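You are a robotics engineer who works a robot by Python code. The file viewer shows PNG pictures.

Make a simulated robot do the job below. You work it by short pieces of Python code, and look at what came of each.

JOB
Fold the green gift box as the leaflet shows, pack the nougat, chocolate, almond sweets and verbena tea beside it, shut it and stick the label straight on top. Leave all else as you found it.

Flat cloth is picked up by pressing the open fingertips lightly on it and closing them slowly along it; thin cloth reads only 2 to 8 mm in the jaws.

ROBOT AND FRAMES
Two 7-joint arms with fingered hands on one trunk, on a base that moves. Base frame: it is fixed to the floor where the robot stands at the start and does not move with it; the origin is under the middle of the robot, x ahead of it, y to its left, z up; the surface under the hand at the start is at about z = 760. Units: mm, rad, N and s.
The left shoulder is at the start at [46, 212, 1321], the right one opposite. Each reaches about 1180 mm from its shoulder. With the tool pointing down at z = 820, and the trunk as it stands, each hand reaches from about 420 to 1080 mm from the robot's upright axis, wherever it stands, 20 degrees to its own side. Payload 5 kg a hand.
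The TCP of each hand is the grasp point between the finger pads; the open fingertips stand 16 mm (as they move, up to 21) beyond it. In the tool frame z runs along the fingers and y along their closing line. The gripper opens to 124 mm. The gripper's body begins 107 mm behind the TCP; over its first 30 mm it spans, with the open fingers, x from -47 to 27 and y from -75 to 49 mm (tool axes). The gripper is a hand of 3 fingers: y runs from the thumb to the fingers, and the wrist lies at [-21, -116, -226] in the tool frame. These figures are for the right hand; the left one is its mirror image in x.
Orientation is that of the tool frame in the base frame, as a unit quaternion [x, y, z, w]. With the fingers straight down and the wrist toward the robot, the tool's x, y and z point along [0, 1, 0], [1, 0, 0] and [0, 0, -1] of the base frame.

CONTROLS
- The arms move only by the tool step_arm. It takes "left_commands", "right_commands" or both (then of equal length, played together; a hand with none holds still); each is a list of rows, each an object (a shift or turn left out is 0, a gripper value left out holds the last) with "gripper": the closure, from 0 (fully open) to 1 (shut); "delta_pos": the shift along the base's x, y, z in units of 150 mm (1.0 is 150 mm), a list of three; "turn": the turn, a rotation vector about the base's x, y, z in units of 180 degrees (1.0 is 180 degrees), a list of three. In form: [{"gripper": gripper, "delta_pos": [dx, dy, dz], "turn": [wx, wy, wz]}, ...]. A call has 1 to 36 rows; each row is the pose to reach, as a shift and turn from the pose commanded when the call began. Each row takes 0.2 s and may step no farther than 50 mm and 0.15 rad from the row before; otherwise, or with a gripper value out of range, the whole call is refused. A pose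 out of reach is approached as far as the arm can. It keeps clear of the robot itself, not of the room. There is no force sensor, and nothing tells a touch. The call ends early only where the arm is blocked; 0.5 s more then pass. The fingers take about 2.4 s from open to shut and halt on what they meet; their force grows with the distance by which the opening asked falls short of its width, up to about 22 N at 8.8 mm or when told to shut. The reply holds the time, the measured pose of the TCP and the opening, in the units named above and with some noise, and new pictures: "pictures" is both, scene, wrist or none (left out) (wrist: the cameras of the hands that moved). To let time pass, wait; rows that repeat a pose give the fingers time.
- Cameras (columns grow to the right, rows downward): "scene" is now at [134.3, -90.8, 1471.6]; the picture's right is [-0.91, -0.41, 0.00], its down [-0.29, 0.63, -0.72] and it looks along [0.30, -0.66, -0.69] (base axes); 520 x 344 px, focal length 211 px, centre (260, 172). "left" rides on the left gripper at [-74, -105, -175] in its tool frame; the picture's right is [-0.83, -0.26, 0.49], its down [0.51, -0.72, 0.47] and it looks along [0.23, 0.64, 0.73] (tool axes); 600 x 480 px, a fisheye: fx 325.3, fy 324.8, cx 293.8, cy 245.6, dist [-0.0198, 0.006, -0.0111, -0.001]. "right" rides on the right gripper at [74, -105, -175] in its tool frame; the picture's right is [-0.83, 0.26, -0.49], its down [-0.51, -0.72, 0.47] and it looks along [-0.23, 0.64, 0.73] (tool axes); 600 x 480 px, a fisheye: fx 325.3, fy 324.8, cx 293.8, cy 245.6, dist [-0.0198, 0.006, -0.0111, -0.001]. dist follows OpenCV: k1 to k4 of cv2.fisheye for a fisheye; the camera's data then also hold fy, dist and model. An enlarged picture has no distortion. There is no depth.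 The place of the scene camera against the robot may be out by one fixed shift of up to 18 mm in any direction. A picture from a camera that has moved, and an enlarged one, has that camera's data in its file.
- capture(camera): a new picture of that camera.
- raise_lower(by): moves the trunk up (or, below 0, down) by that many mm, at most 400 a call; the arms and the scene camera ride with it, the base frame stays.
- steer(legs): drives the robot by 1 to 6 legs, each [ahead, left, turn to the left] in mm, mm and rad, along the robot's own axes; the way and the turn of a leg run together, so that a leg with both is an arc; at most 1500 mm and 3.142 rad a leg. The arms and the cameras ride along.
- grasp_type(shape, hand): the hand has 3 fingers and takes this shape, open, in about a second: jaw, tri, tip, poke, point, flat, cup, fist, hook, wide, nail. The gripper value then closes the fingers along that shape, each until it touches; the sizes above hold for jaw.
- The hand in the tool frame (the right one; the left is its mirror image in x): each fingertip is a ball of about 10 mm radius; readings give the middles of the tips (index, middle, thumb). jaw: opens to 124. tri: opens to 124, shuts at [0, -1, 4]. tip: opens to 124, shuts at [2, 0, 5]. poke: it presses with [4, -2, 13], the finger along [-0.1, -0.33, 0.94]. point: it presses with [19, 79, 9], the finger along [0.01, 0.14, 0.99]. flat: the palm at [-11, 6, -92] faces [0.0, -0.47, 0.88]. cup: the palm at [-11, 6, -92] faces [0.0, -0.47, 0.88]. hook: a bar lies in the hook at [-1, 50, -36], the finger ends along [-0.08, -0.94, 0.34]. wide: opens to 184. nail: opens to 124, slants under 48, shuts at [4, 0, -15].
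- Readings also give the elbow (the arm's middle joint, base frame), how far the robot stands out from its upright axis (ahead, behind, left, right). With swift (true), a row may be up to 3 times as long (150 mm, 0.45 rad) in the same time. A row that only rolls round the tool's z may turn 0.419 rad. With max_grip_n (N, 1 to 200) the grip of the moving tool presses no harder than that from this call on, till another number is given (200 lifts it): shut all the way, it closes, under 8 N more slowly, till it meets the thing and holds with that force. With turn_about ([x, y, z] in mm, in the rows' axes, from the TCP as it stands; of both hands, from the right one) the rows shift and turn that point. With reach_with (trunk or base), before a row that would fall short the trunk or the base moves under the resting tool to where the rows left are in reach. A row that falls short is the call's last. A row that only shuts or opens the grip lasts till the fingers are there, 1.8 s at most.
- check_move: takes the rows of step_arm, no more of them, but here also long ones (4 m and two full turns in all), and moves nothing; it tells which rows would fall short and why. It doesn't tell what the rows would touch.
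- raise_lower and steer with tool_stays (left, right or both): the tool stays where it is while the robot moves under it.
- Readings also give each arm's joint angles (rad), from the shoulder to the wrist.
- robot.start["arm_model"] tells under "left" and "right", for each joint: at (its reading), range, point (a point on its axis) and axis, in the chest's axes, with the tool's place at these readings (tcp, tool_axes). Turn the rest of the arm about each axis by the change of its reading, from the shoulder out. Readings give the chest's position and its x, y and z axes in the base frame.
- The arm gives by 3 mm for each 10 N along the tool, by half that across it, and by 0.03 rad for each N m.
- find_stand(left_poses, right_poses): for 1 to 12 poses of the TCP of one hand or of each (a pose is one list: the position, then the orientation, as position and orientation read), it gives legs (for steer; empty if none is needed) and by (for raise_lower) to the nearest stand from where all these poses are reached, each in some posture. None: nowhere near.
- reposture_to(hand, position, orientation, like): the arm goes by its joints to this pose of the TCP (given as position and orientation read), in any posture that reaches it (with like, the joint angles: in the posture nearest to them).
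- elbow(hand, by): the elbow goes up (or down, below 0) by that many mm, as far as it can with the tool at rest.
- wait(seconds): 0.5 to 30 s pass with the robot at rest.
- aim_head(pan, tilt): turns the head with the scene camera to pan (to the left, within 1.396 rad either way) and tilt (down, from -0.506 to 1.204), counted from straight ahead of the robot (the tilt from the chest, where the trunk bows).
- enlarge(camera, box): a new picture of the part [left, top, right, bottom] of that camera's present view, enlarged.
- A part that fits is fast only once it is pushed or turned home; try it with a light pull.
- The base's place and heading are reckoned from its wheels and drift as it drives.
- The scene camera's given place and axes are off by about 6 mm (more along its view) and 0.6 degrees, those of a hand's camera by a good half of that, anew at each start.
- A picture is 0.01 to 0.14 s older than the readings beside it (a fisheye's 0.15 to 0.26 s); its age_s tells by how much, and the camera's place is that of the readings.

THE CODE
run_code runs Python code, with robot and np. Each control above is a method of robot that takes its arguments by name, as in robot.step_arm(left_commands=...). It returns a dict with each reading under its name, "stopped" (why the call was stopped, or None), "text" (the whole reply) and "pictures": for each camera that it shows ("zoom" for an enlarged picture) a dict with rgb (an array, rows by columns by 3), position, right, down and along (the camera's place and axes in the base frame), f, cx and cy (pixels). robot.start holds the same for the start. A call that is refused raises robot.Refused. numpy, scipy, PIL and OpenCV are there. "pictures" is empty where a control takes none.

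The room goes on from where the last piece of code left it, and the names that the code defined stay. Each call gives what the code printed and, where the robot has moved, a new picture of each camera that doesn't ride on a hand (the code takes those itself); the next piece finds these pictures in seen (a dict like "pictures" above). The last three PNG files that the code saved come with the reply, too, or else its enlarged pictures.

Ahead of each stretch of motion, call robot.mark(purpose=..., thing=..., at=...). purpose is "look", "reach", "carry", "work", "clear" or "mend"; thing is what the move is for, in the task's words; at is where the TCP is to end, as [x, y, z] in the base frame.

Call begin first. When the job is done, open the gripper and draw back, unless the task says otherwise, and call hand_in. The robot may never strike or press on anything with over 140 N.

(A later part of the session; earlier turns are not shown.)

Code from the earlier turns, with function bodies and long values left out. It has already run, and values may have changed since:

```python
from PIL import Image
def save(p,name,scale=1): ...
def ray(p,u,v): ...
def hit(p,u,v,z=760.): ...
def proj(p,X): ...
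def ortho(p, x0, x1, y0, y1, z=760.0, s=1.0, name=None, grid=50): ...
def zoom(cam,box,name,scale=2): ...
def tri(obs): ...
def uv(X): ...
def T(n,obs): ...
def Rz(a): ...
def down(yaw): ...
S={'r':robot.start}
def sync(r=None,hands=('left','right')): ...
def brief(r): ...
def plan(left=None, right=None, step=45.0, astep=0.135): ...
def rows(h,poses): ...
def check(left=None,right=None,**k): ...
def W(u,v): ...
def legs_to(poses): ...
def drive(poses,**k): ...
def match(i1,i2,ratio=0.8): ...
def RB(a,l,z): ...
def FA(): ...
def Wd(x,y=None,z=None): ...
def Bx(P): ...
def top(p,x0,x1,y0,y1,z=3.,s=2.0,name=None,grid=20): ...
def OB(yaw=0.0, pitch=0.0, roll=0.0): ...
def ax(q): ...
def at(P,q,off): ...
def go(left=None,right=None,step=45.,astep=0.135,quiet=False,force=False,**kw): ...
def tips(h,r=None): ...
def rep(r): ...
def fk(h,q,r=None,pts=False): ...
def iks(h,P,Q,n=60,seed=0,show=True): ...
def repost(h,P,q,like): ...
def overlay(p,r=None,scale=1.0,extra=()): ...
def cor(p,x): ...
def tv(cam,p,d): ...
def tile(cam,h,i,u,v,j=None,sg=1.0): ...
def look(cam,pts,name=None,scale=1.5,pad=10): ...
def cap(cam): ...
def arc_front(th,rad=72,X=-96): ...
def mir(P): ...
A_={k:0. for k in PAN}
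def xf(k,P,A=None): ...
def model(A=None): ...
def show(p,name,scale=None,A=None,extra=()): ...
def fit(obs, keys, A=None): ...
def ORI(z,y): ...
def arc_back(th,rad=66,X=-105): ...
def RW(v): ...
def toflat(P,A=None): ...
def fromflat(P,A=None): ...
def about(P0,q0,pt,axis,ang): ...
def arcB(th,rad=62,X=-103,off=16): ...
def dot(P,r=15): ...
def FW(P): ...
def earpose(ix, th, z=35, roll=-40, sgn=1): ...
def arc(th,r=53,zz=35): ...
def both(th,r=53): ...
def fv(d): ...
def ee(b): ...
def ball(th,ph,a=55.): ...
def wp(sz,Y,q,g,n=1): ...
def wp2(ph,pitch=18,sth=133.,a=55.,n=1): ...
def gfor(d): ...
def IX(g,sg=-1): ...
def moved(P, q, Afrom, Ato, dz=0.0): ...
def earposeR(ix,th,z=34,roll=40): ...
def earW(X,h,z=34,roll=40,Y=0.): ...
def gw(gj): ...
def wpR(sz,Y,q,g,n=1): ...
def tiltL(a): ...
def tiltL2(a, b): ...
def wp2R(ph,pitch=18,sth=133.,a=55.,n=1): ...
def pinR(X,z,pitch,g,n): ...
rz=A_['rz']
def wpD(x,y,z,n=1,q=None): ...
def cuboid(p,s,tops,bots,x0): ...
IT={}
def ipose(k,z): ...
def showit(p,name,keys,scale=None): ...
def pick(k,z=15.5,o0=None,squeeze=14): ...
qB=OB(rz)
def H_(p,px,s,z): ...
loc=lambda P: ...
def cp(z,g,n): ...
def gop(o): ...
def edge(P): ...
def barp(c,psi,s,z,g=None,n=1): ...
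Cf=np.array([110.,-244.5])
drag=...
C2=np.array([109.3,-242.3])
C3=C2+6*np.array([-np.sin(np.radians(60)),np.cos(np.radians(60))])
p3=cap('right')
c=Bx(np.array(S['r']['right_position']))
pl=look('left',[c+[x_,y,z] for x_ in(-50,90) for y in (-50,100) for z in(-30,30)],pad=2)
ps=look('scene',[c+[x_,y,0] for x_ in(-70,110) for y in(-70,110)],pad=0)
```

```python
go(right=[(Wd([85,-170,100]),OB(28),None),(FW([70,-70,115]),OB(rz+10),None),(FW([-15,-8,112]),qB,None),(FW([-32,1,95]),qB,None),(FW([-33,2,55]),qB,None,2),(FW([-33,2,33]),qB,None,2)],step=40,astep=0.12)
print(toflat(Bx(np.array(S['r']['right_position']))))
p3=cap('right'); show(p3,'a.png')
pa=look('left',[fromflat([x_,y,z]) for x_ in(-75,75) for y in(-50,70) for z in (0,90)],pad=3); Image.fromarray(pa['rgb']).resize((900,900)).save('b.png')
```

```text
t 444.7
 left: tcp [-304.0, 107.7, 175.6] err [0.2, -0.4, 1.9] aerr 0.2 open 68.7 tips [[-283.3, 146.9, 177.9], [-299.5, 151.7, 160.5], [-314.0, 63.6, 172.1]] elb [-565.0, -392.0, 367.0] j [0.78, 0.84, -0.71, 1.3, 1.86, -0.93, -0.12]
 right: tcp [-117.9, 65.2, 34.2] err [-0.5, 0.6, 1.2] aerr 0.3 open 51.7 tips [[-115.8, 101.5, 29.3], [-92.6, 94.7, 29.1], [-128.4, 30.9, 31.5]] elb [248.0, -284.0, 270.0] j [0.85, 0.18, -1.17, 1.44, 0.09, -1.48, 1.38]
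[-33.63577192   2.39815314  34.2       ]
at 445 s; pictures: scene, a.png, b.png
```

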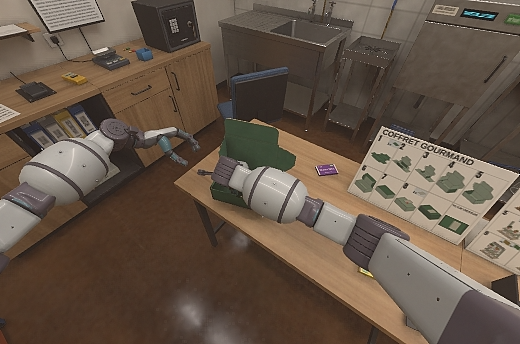

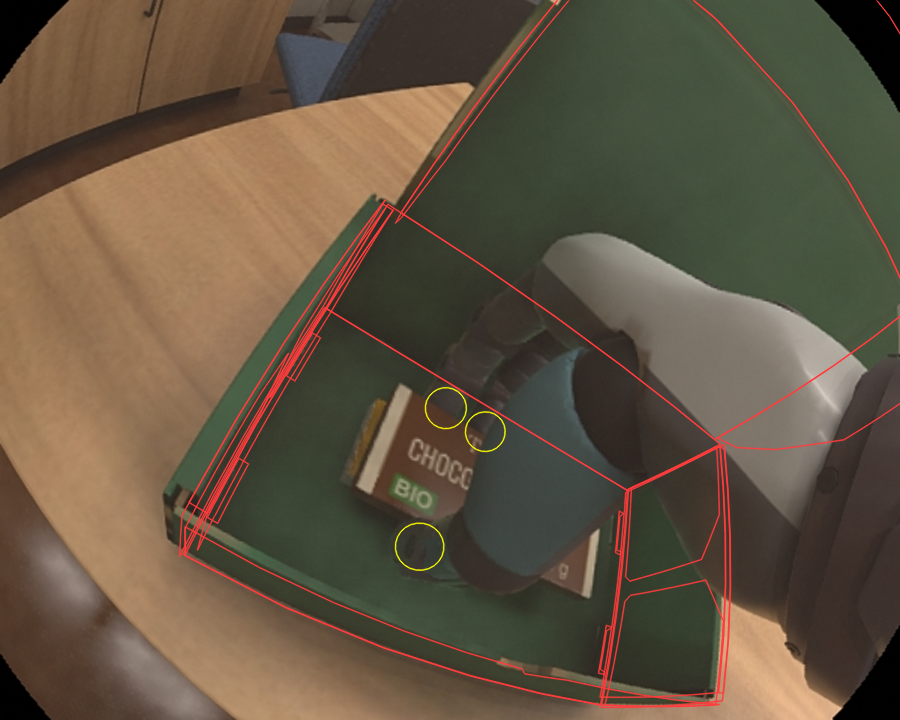

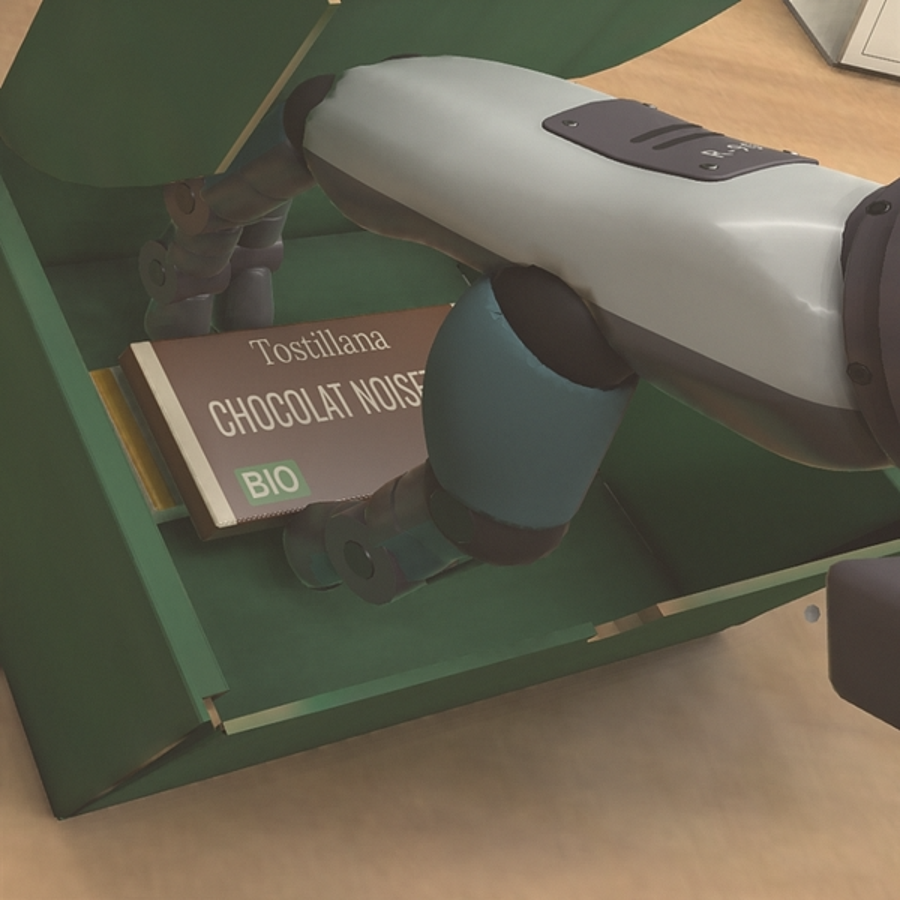

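```python
go(right=[(FW([-34,2,20]),qB,None,2),(None,None,gop(62),2)],quiet=True)
robot.mark(purpose="reach",thing="almond sweets (calissons)",at=ipose('calissons',14)[0].tolist())
go(right=[(FW([-34,1,45]),qB,gop(62),2),(FW([-25,-5,110]),qB,gop(62)),(FW([120,-60,118]),OB(rz-2),gop(70)),(Wd([280,-210,85]),OB(-22),gop(74)),ipose('calissons',45)+(gop(74),),ipose('calissons',36)+(gop(74),1)])
p3=cap('right'); showit(p3,'a.png',['calissons'])
pa=look('left',[fromflat([x_,y,z]) for x_ in(-75,75) for y in(-50,70) for z in (0,90)],pad=3); Image.fromarray(pa['rgb']).resize((900,900)).save('b.png')
```

```text
t 451.3
 left: tcp [-303.9, 108.3, 174.7] err [0.4, 0.2, 1.0] aerr 0.2 open 68.7 tips [[-283.2, 147.4, 177.0], [-299.4, 152.3, 159.6], [-313.9, 64.2, 171.2]] elb [-565.0, -389.0, 365.0] j [0.78, 0.84, -0.71, 1.3, 1.86, -0.93, -0.12]
 right: tcp [364.4, -267.1, 40.0] err [-0.6, -0.8, 4.0] aerr 0.1 open 72.7 tips [[375.5, -220.2, 34.5], [397.2, -231.1, 35.8], [345.2, -310.8, 36.3]] elb [663.0, -577.0, 495.0] j [0.23, 1.38, -1.06, 2.3, -0.02, -1.15, 1.84]
at 451 s; pictures: scene, a.png, b.png
```

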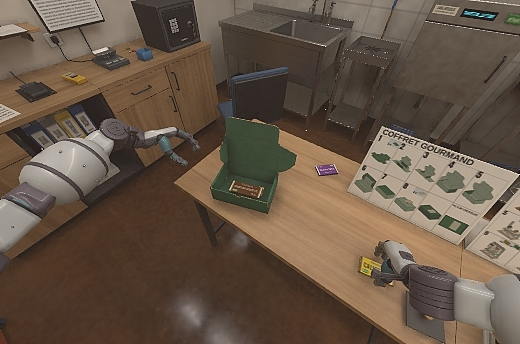

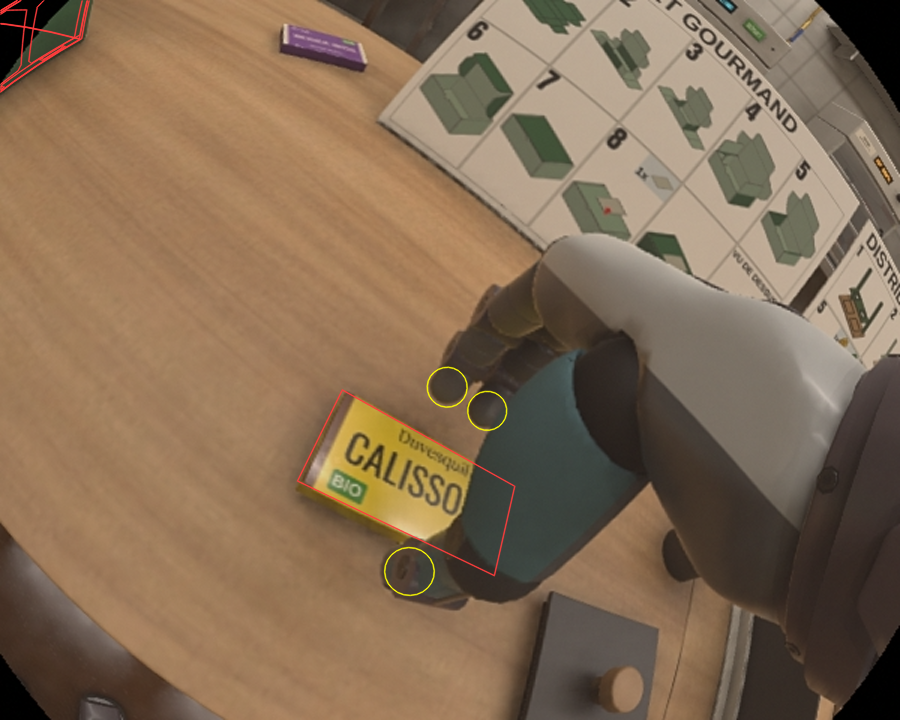

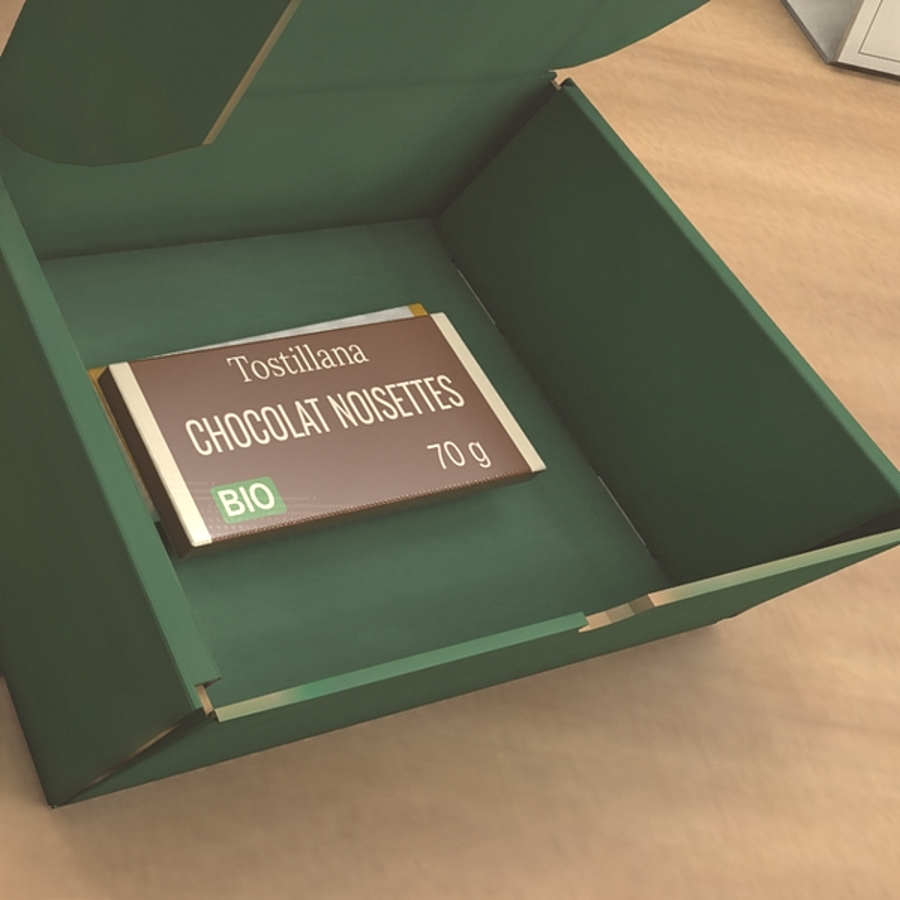

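```python
p2=look('scene',[fromflat([x_,y,z]) for x_ in(-130,130) for y in(-85,85) for z in (0,90)],pad=2); show(p2,'a.png',scale=2)
pick('calissons',z=11.5,o0=72); 
robot.mark(purpose="carry",thing="almond sweets (calissons)",at=FW([0,0,38]).tolist())
go(right=[ipose('calissons',28)+(None,2),(Wd([300,-215,50]),OB(-23),None,2)]); print(S['r']['right_fingertips'])
p3=cap('right'); show(p3,'b.png')
```

```text
grip 50.3 [ 364.7 -267.9   15.6] [[370.4, -233.7, 11.3], [391.6, -243.5, 11.9], [348.7, -302.9, 12.2]]
t 455.8
 left: tcp [-303.9, 107.9, 174.8] err [0.4, -0.1, 1.1] aerr 0.2 open 68.7 tips [[-283.1, 147.1, 177.1], [-299.4, 152.0, 159.7], [-313.8, 63.9, 171.3]] elb [-568.0, -390.0, 367.0] j [0.78, 0.84, -0.71, 1.3, 1.86, -0.93, -0.12]
 right: tcp [300.5, -214.8, 51.5] err [0.5, 0.2, 1.5] aerr 0.1 open 49.7 tips [[305.6, -181.5, 46.3], [326.7, -189.8, 47.7], [284.4, -249.4, 47.3]] elb [632.0, -545.0, 427.0] j [0.35, 1.2, -1.04, 2.28, 0.08, -1.3, 1.68]
[[8.3, 32.6, 5.2], [-14.4, 33.3, 3.7], [1.3, -38.1, 4.3]]
at 456 s; pictures: scene, a.png, b.png
```

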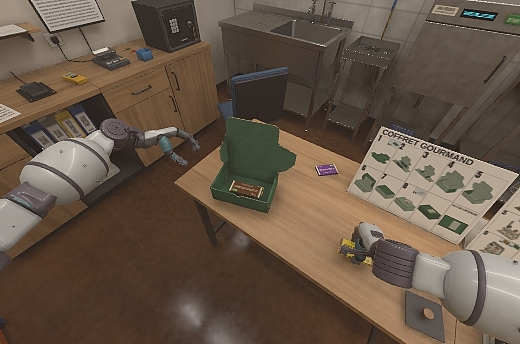

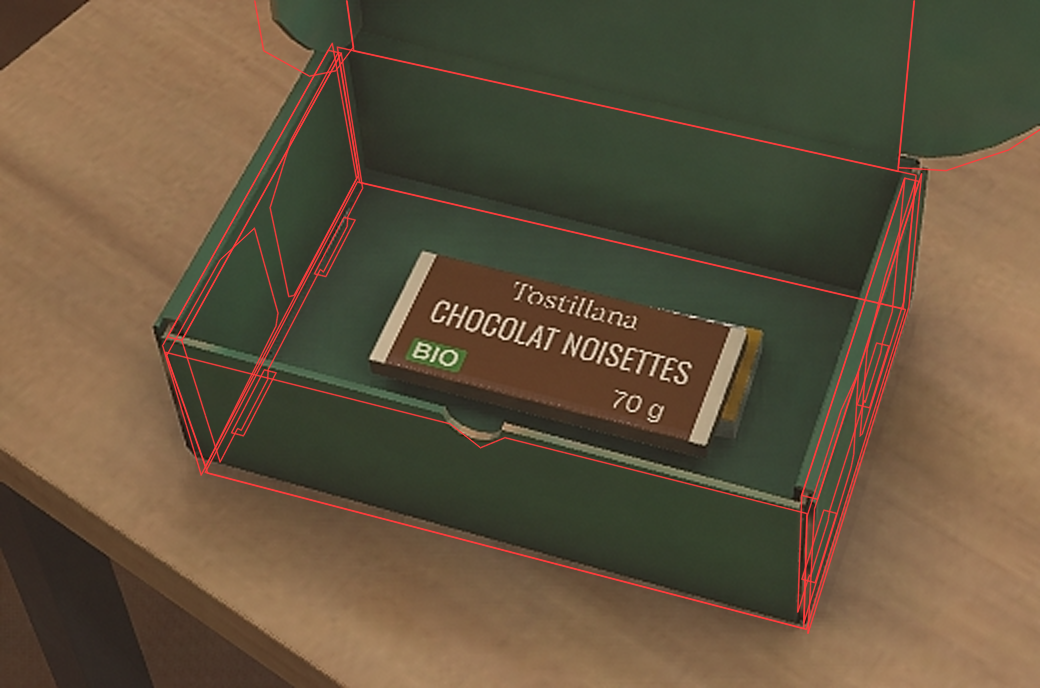

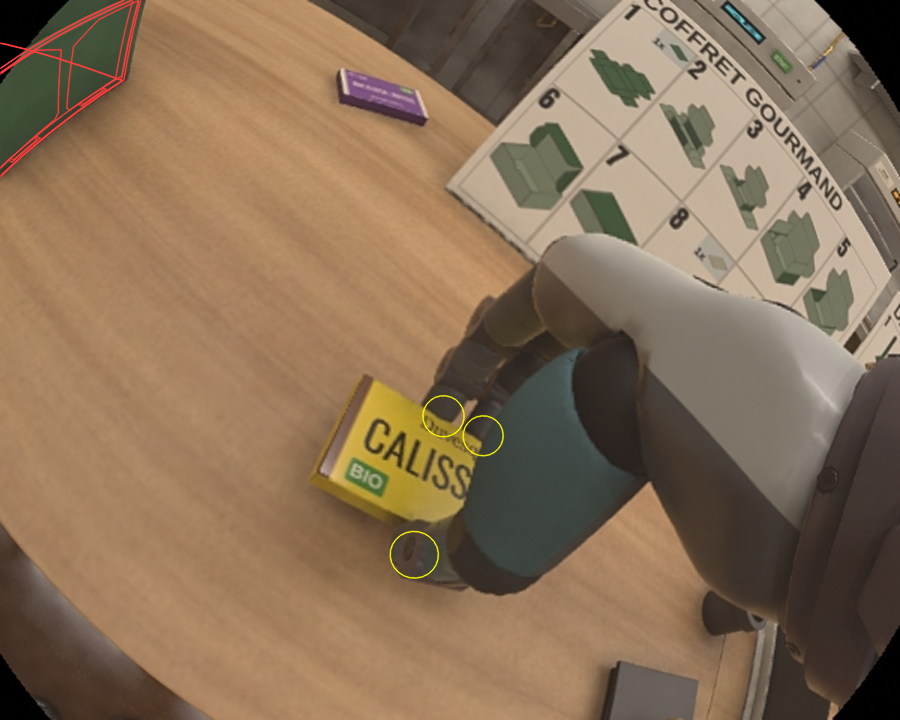

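```python
fit([(p2,2,(806,625),'base',(120.5,-77,-1.5)),(p2,2,(190,452),'base',(-120.5,-77,-1.5)),(p2,2,(478,436),'F',(0,-146))],['x','y','rz']); rz=A_['rz']; qB=OB(rz)
o=cuboid(p2,2,{(-1,1):(423,251),(1,1):(748,326),(1,-1):(708,446),(-1,-1):(370,358)},{},[*fromflat([0,0,0])[:2],rz,132,54,22]); 
print([toflat(H_(p2,a,2,23)).round(1) for a in [(423,251),(748,326),(708,446),(370,358)]])
ps=look('scene',[[291+x_,183+y,0] for x_ in(-70,70) for y in(-55,55)],pad=0); Image.fromarray(ps['rgb']).resize((1040,688)).save('a.png')
go(right=[(FW([215,-125,115]),OB(rz-4),None),(FW([60,-35,122]),qB,None),(FW([3,-6,112]),qB,None),(FW([-1,-3,65]),qB,None,2),(FW([-1,-3,45]),qB,None,1),(FW([-1,-3,36]),qB,None,2)],quiet=True)
print(S['r']['right_opening'],toflat(Bx(np.array(S['r']['right_position']))))
pa=look('left',[fromflat([x_,y,z]) for x_ in(-75,75) for y in(-50,70) for z in (0,90)],pad=3); Image.fromarray(pa['rgb']).resize((900,900)).save('b.png')
```

```text
{'x': -87.3, 'y': 59.8, 'rz': -17.2} res [1.2 3.  2. ]
[ -27.3 -431.3  -16.2   13.6    5.7  683.8] 2.2
[array([-67.7,  26.8,  23. ]), array([66.5, 30.1, 23. ]), array([ 68.8, -27.6,  23. ]), array([-67. , -28.2,  23. ])]
47.7 [-3.4172301  -3.09776851 41.6       ]
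at 460 s; pictures: scene, a.png, b.png
```

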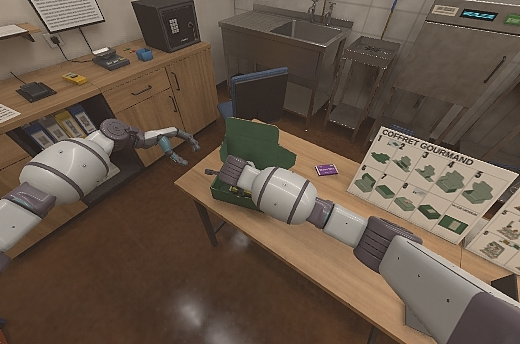

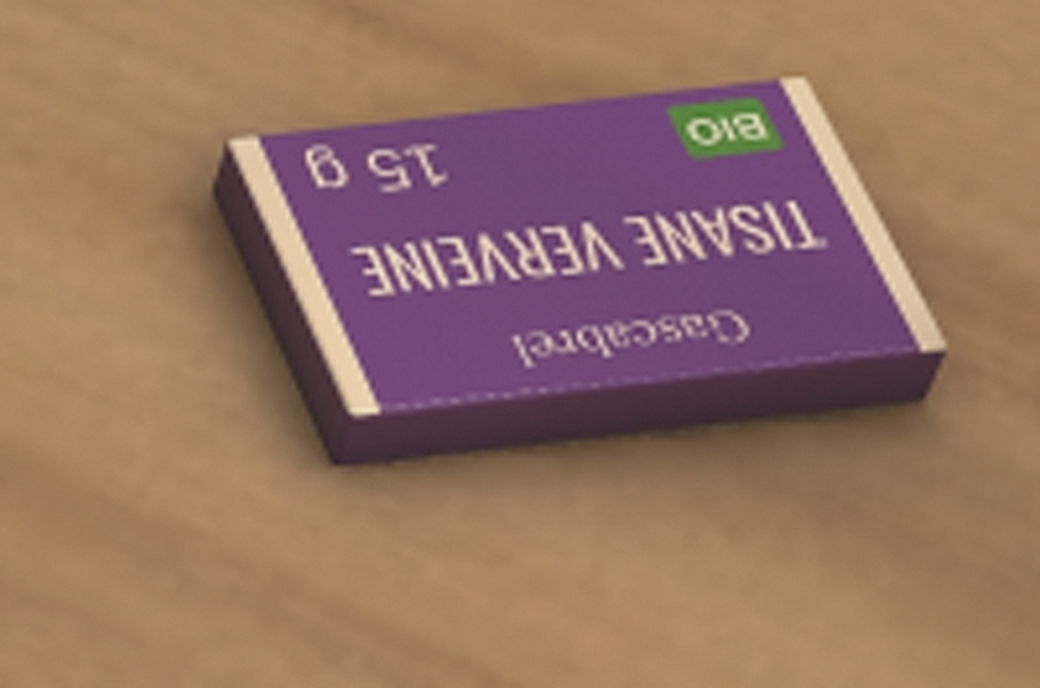

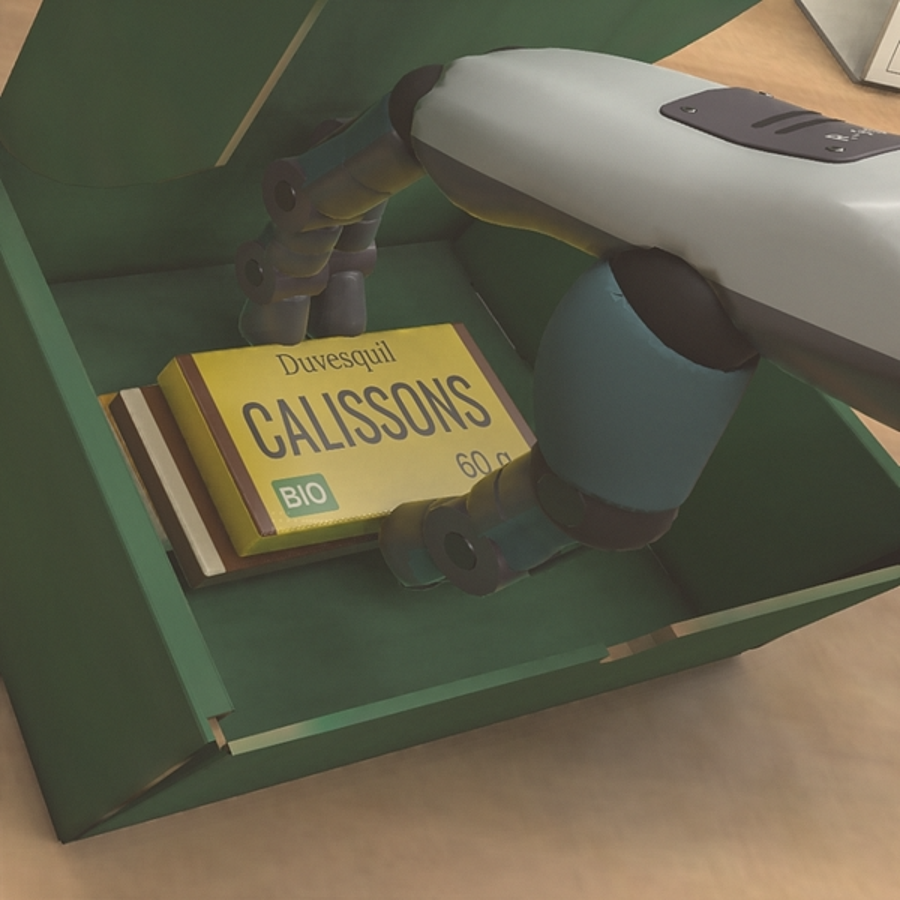

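```python
IT['tea']=cuboid(ps,2,{(-1,1):(227,141),(1,1):(806,77),(1,-1):(946,350),(-1,-1):(352,415)},{(-1,1):(212,193),(-1,-1):(333,466),(1,-1):(922,402)},[291,183,7,93,56,14])
go(right=[(FW([-1,-3,38]),qB,gop(62),3)],quiet=True)
robot.mark(purpose="reach",thing="verbena tea",at=ipose('tea',14)[0].tolist())
go(right=[(FW([-1,-4,60]),qB,gop(62),1),(FW([10,-8,112]),qB,gop(64)),(FW([150,-25,118]),OB(rz+4),gop(70)),(FW([280,50,95]),OB(-3),gop(76)),ipose('tea',50)+(gop(76),),ipose('tea',36)+(gop(76),1)])
p3=cap('right'); showit(p3,'a.png',['tea'])
p2=look('scene',[fromflat([x_,y,z]) for x_ in(-130,130) for y in(-85,85) for z in (0,90)],pad=2); show(p2,'b.png',scale=2)
```

```text
[289.6 185.3   8.7  93.   56.8  12. ] 3.2
t 466.0
 left: tcp [-303.9, 108.8, 176.2] err [0.3, 0.7, 2.5] aerr 0.2 open 68.7 tips [[-283.2, 148.0, 178.5], [-299.5, 152.8, 161.1], [-313.9, 64.7, 172.7]] elb [-569.0, -392.0, 366.0] j [0.78, 0.84, -0.71, 1.3, 1.86, -0.93, -0.12]
 right: tcp [290.5, 185.0, 37.7] err [0.9, -0.3, 1.7] aerr 0.2 open 75.0 tips [[275.6, 230.2, 32.6], [299.6, 233.6, 32.4], [297.2, 137.4, 33.4]] elb [487.0, -327.0, 367.0] j [0.93, 0.73, -1.06, 1.27, 0.79, -0.77, 0.45]
at 466 s; pictures: scene, a.png, b.png
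```

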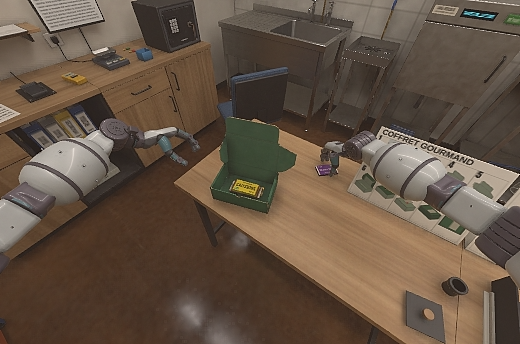

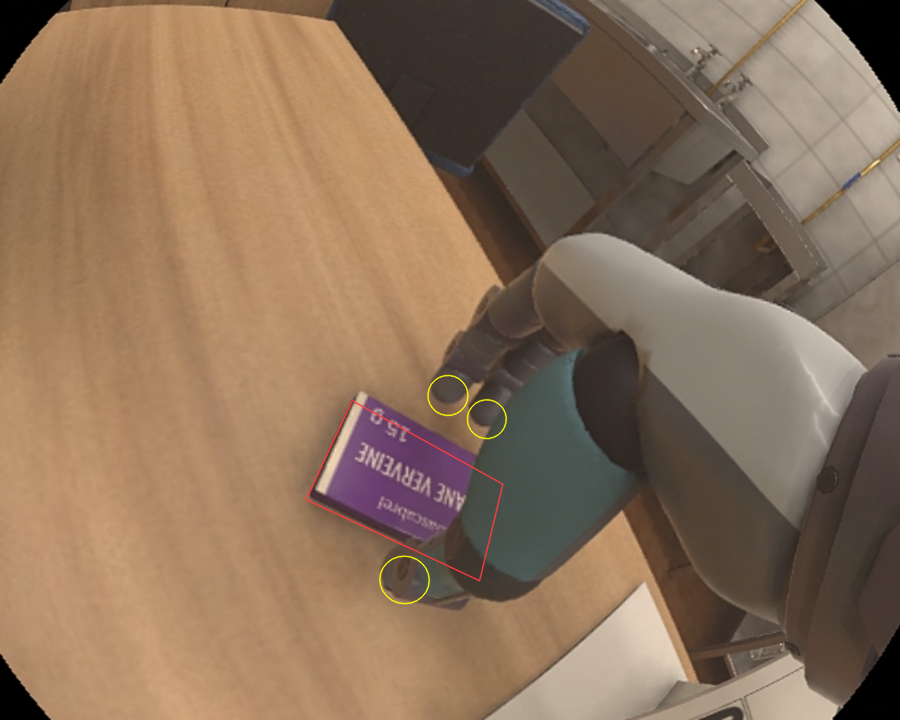

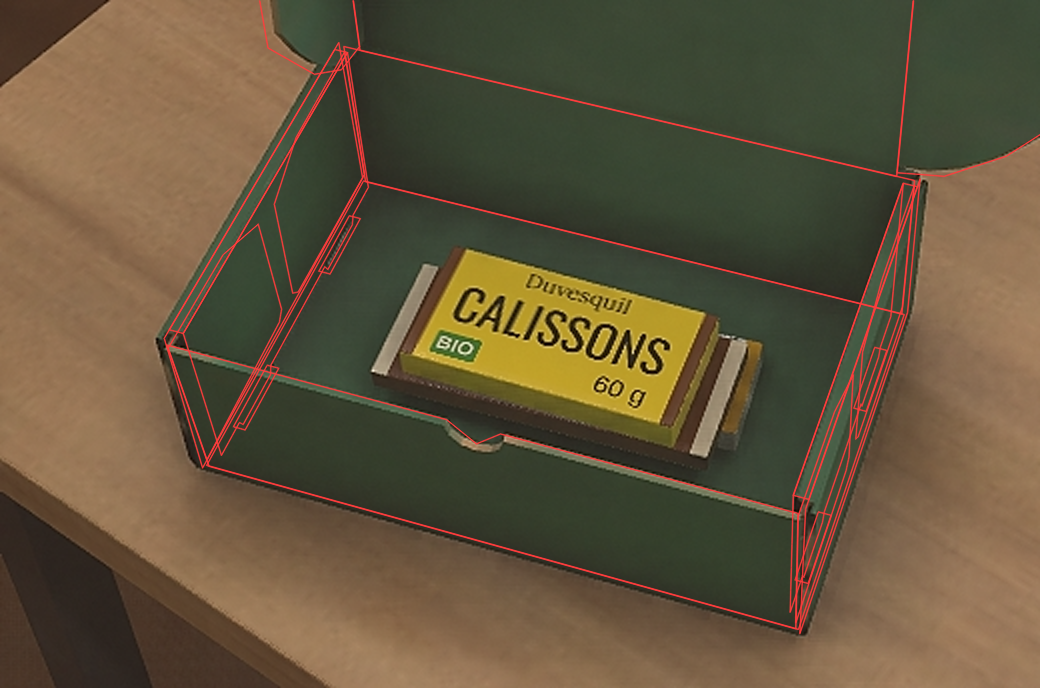

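```python
IT['tea'][1]+=1.5
pick('tea',z=12.5,o0=74)
robot.mark(purpose="carry",thing="verbena tea",at=FW([-1,-2,52]).tolist())
go(right=[ipose('tea',30)+(None,2),(FW([285,60,85]),OB(-2),None)],quiet=True); print(S['r']['right_opening'])
assert S['r']['right_opening']>50
go(right=[(FW([210,-25,118]),OB(rz+5),None),(FW([60,-15,120]),qB,None),(FW([3,-4,110]),qB,None),(FW([-1,-2,68]),qB,None,2),(FW([-1,-2,52]),qB,None,2)])
pa=look('left',[fromflat([x_,y,z]) for x_ in(-75,75) for y in(-50,70) for z in (0,90)],pad=3); Image.fromarray(pa['rgb']).resize((900,900)).save('b.png')
```

```text
grip 52.5 [289.2 186.2  15.3] [[276.4, 218.8, 10.5], [298.8, 222.5, 10.6], [295.2, 147.6, 11.8]]
51.1
t 473.4
 left: tcp [-304.1, 108.9, 175.1] err [0.1, 0.9, 1.4] aerr 0.2 open 68.7 tips [[-283.4, 148.1, 177.4], [-299.6, 153.0, 160.0], [-314.1, 64.9, 171.6]] elb [-571.0, -390.0, 365.0] j [0.78, 0.84, -0.71, 1.3, 1.86, -0.93, -0.12]
 right: tcp [-90.4, 59.3, 56.6] err [-1.5, 1.1, 4.6] aerr 0.3 open 50.9 tips [[-88.0, 94.2, 51.7], [-64.7, 87.3, 51.7], [-102.2, 21.8, 53.9]] elb [275.0, -289.0, 273.0] j [0.85, 0.24, -1.15, 1.53, 0.12, -1.52, 1.37]
at 473 s; pictures: scene, b.png
```

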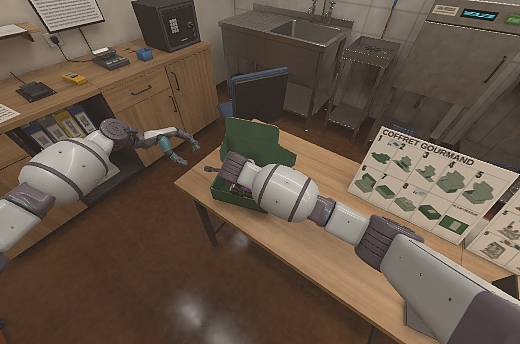

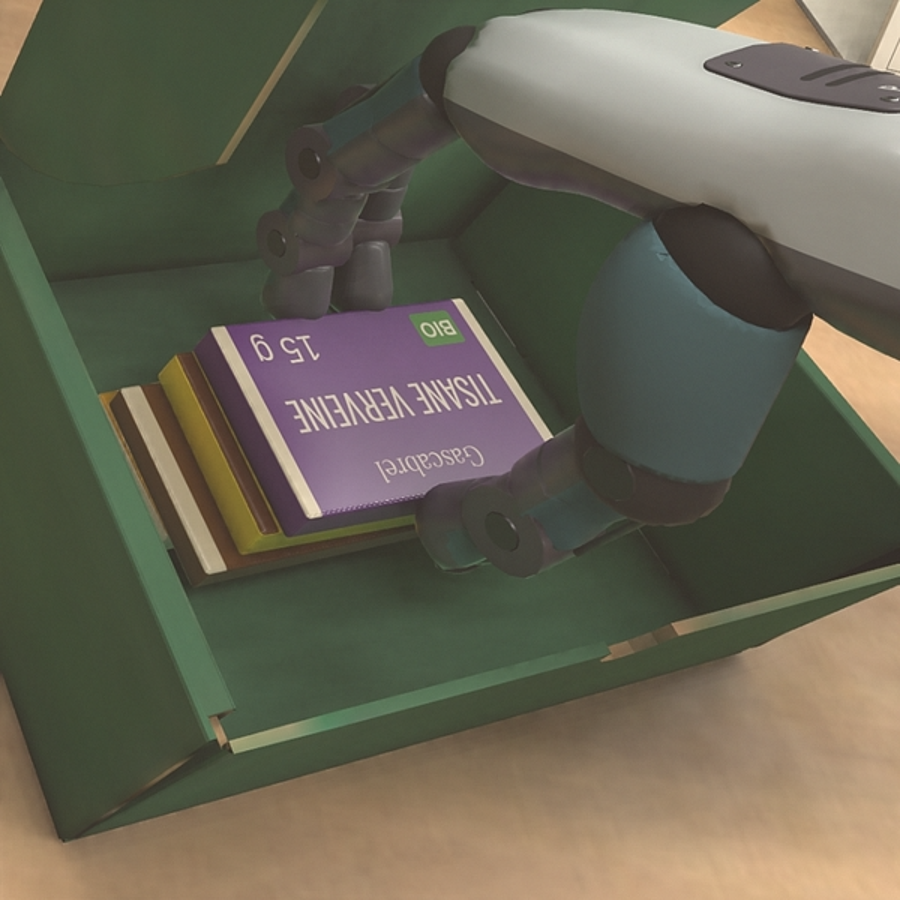

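```python
rz=A_['rz']
def fd(v): return fromflat(np.array(v,float))-fromflat([0,0,0])
def OF(z,y): return ORI(fd(z),fd(y))
def nrm(v): v=np.array(v,float); return v/np.linalg.norm(v)
# left clamp
yL=nrm([11,176,11]); zL=np.array([np.sin(np.radians(55)),0,-np.cos(np.radians(55))]); zL=nrm(zL-yL*(zL@yL)); qCL=OF(zL,yL)
PCL=at(fromflat([-108,0,23]),qCL,[1.5,0,-8])
clampIn=[(PCL+fv([-75,0,60]),qCL,0.),(PCL+fv([-25,0,14]),qCL,0.,2),(PCL,qCL,0.,2)]
# right corner grip
yR=nrm([-.39,.8,.45]); zR=nrm([-.85,-.13,-.5]); zR=nrm(zR-yR*(zR@yR)); qK=OF(zR,yR); gK=0.44
TH=lambda g: np.array([-0.3,-(72-60*g),3.5])
def wpT(x,y,z,n=1,q=None,g=None): q=q or qK; g=gK if g is None else g; return (at(fromflat([x,y,z]),q,TH(g)),q,g,n)
outR=[(FW([-1,-3,70]),qB,gop(66),1),(FW([15,-8,112]),qB,gop(66)),(FW([170,-15,150]),OB(rz+15,0,20),gK),wpT(225,55,165),wpT(215,100,162,2),wpT(168,97,158,2)]
swR=[wpT(166,68,156,2),wpT(160,45,153,2),wpT(149,31,152,2),wpT(135,27,153,2),wpT(117,28,156,2)]
Xax=fd([1,0,0]); HG=fromflat([0,76.5,83.5])
Pk,qk=swR[-1][:2]
def lidrot(a): return about(Pk,qk,HG,Xax,a)
for a in (0,45):
    P,q=lidrot(a); print(a,[toflat(Bx(P+q.apply(o))).round().tolist() for o in (TH(gK),IX(gK,1),[-16,44,4],[74,-105,-175],[-21,-116,-226])])
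check(left=clampIn,right=outR+swR+[lidrot(a)+(gK,) for a in (15,30,45)])
```

```text
0 [[117.0, 28.0, 156.0], [79.0, 94.0, 203.0], [87.0, 109.0, 185.0], [267.0, -39.0, 274.0], [348.0, 14.0, 225.0]]
45 [[117.0, -9.0, 100.0], [79.0, 5.0, 180.0], [87.0, 28.0, 178.0], [267.0, -140.0, 136.0], [348.0, -67.0, 139.0]]
every row is in reach
left fingertips at the last pose, as now bent (base frame): [[503.0, -1131.0, 789.0], [501.0, -1145.0, 769.0], [591.0, -1147.0, 777.0]]
right fingertips at the last pose, as now bent (base frame): [[549.0, -964.0, 934.0], [527.0, -955.0, 931.0], [562.0, -931.0, 869.0]]
at 473 s; pictures: scene
```

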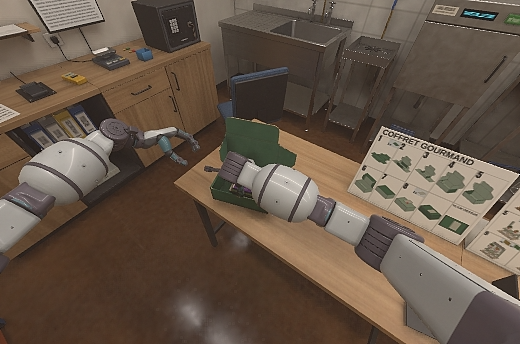

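```python
robot.mark(purpose="clear",thing="verbena tea",at=FW([15,-8,112]).tolist())
go(right=[(FW([-1,-2,53]),qB,gop(66),3)],quiet=True)
r=robot.grasp_type(shape='wide',hand='left'); S['r']=r
outR=[(FW([-1,-3,75]),qB,gop(66),1),(FW([15,-8,112]),qB,gop(66)),(FW([175,-35,150]),OB(rz+15,0,20),gK),wpT(255,0,165),wpT(250,55,165),wpT(213,100,162,2),wpT(168,98,158,2)]
robot.mark(purpose="reach",thing="right side flap of the lid, and the box's left end",at=outR[-1][0].tolist())
go(right=outR,left=[None,None,clampIn[0],(PCL+fv([-50,0,36]),qCL,0.),(PCL+fv([-38,0,25]),qCL,0.),(PCL+fv([-25,0,14]),qCL,0.),(PCL+fv([-12,0,7]),qCL,0.)])
pts=[fromflat([x_,y,z]) for x_ in(-200,260) for y in(-110,110) for z in (0,280)]
p2=look('scene',pts); p=cap('left'); p3=cap('right')
show(p,'a.png'); show(p2,'b.png',scale=2); show(p3,'c.png'); print(toflat(tips('left')),toflat(tips('right')))
```

```text
t 481.3
 left: tcp [-193.6, 91.0, 29.7] err [1.3, -1.8, 3.1] aerr 0.3 open 183.7 tips [[-168.8, 188.3, 53.4], [-179.6, 194.4, 33.3], [-246.0, 0.4, 34.8]] elb [-461.0, -372.0, 274.0] j [0.68, 0.55, -0.65, 1.0, 1.99, -0.96, -0.48]
 right: tcp [99.8, 141.9, 183.0] err [1.1, -1.6, 2.4] aerr 0.3 open 68.8 tips [[84.8, 177.4, 206.6], [96.9, 187.5, 188.7], [102.4, 102.2, 160.7]] elb [524.0, -296.0, 459.0] j [1.24, 0.83, -1.72, 1.39, 0.79, 0.44, 1.3]
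[[-115.75384115   98.70520608   53.35046363]
 [-127.86953389  101.4059501    33.31185163]
 [-133.99869493 -103.59369604   34.82131066]] [[129.7534783  163.19907992 206.63626008]
 [138.30585338 176.4633753  188.6747638 ]
 [168.72994174  96.56650936 160.66109462]]
at 481 s; pictures: scene, a.png, b.png, c.png
```

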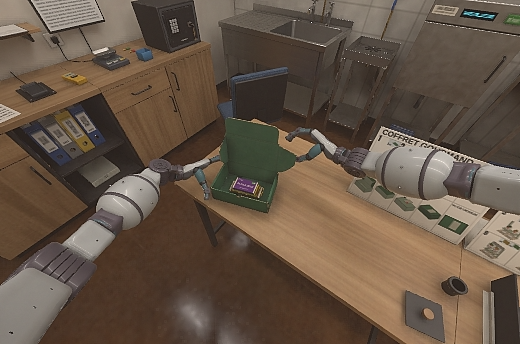

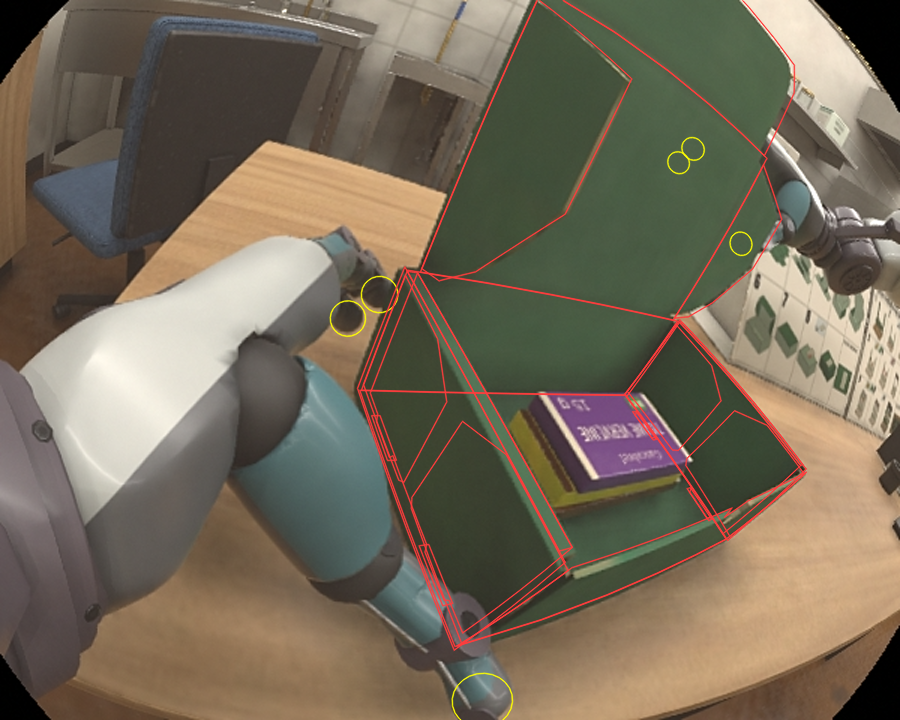

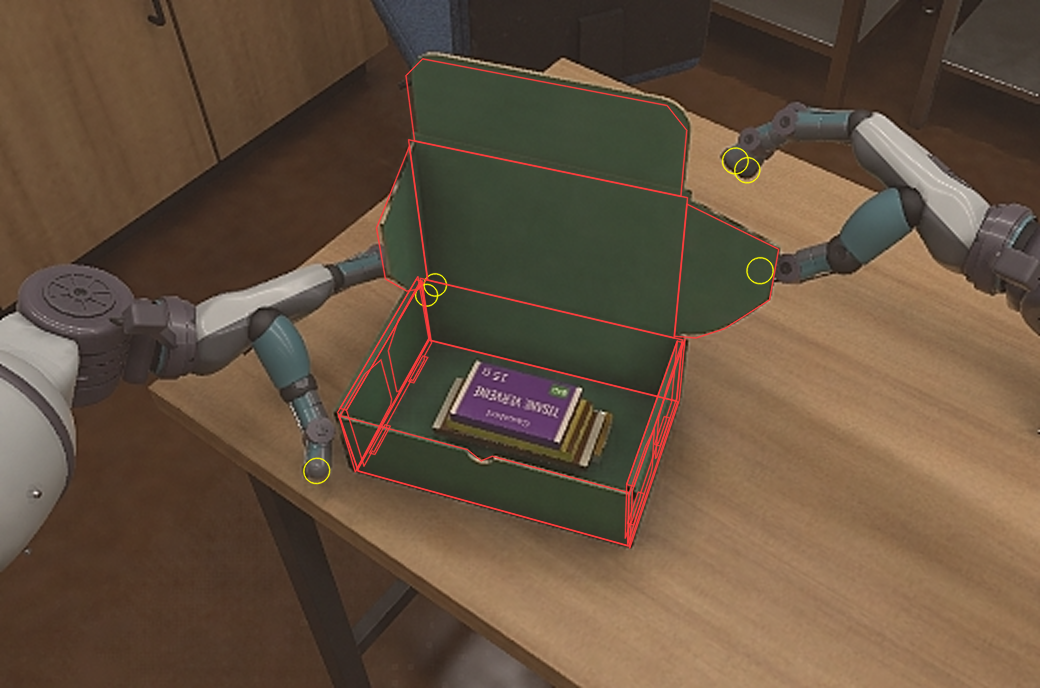

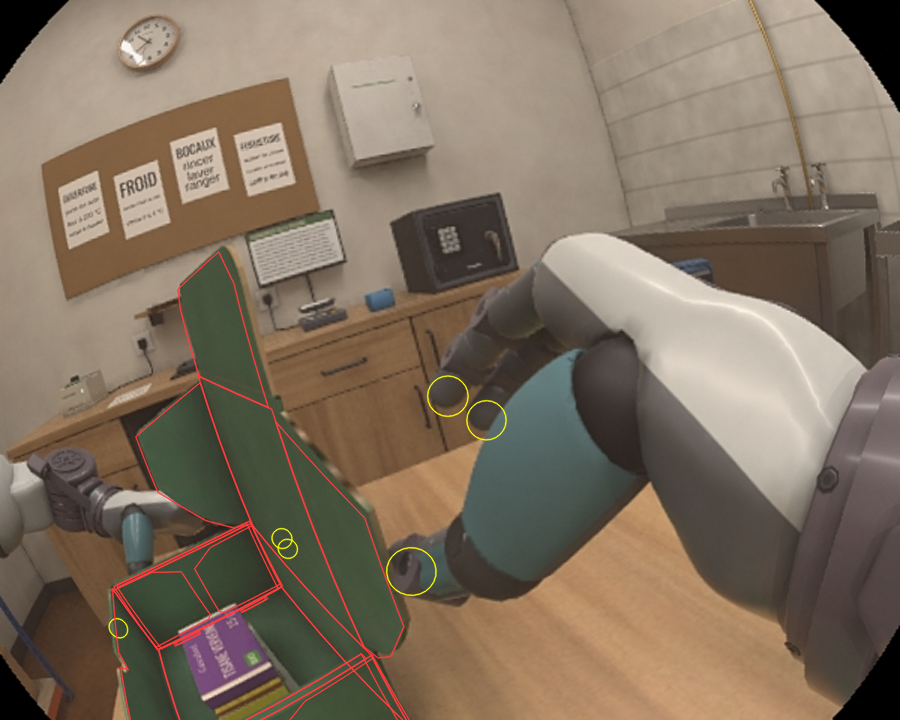

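```python
robot.mark(purpose="work",thing="gift box (hold it by its left end)",at=PCL.tolist())
PC2=PCL+fv([2,-1,-2])
go(left=[(PC2,qCL,0.03,2),(PC2,qCL,0.3,1),(PC2,qCL,0.3,3)],max_grip_n=25)
p2=look('scene',[fromflat([x_,y,z]) for x_ in(-200,20) for y in(-120,110) for z in (0,100)]); p=cap('left')
show(p,'a.png'); show(p2,'b.png',scale=2); print(toflat(tips('left')))
```

```text
t 483.5
 left: tcp [-182.1, 87.6, 21.2] err [-0.2, -0.1, 3.6] aerr 0.5 open 149.4 tips [[-153.7, 157.7, 34.2], [-163.2, 159.5, 12.4], [-208.7, 20.6, 16.5]] elb [-456.0, -374.0, 270.0] j [0.67, 0.54, -0.65, 1.0, 1.98, -0.95, -0.48]
 right: tcp [100.0, 142.3, 182.6] err [1.3, -1.1, 2.0] aerr 0.3 open 68.8 tips [[85.0, 177.8, 206.2], [97.0, 188.0, 188.3], [104.5, 102.4, 159.7]] elb [524.0, -296.0, 459.0] j [1.24, 0.83, -1.72, 1.39, 0.79, 0.44, 1.3]
[[ -92.33767346   73.9766719    34.21744223]
 [-101.87679558   72.84228091   12.42413348]
 [-104.39621707  -73.23889489   16.4729101 ]]
at 484 s; pictures: scene, a.png, b.png
```

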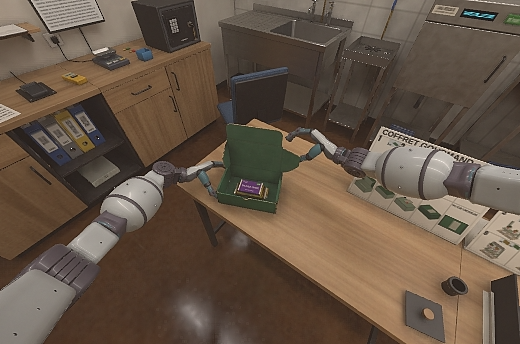

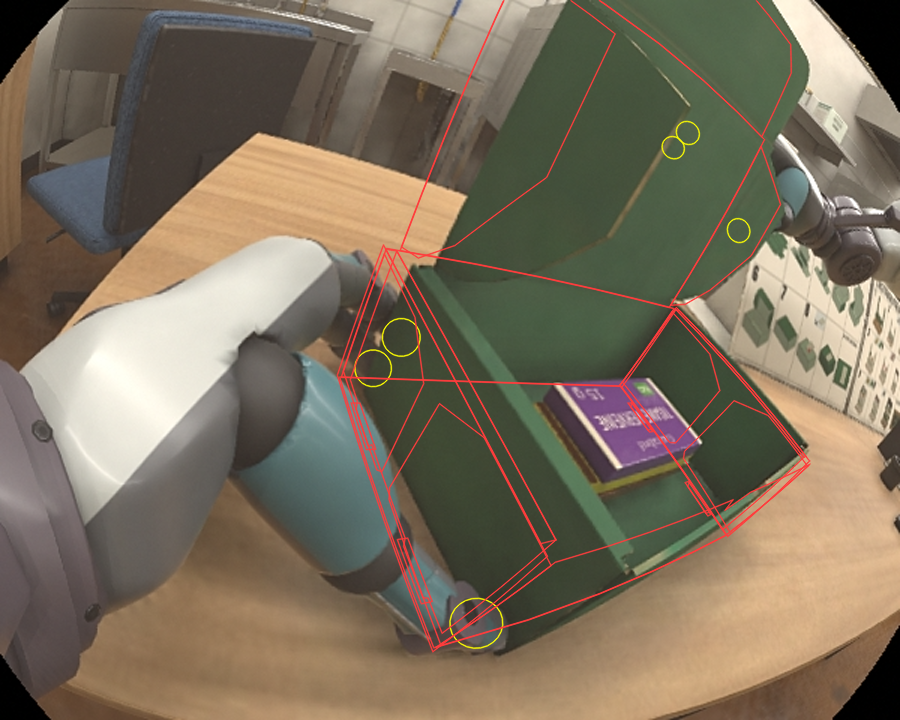

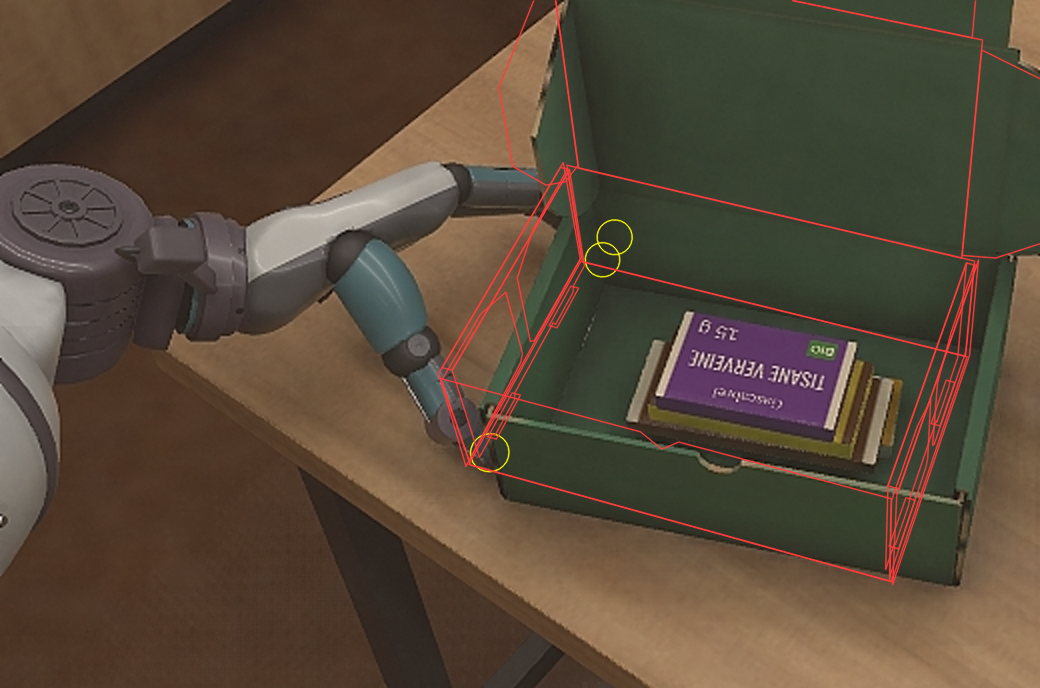

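```python
fit([(p2,2,(961,585),'base',(120.5,-77,-1.5)),(p2,2,(504,498),'base',(-120.5,-77,-1.5)),(p2,2,(717,470),'F',(0,-146)),(p,1.5,(499,657),'base',(-120.5,-77,-1.5))],['x','y','rz'])
p2=look('scene',pts); p3=cap('right')
show(p,'a.png'); show(p2,'b.png',scale=2); show(p3,'c.png'); print(toflat(tips('left')),toflat(tips('right')))
print([round(edge(fromflat([a,b,0]))) for a,b in[(-121,-77),(121,-77)]])
```

```text
{'x': -65.4, 'y': 51.7, 'rz': -12.2} res [2.5 1.3 2.2 1.5]
[[-108.77862286   84.93839183   34.21744223]
 [-118.38013342   84.63394361   12.42413348]
 [-133.53456108  -60.68088952   16.4729101 ]] [[120.22311348 155.1017654  206.23626008]
 [129.89151799 167.57600307 188.2747638 ]
 [155.31503226  85.56049854 159.74562189]]
[38, 132]
at 484 s; pictures: a.png, b.png, c.png
```

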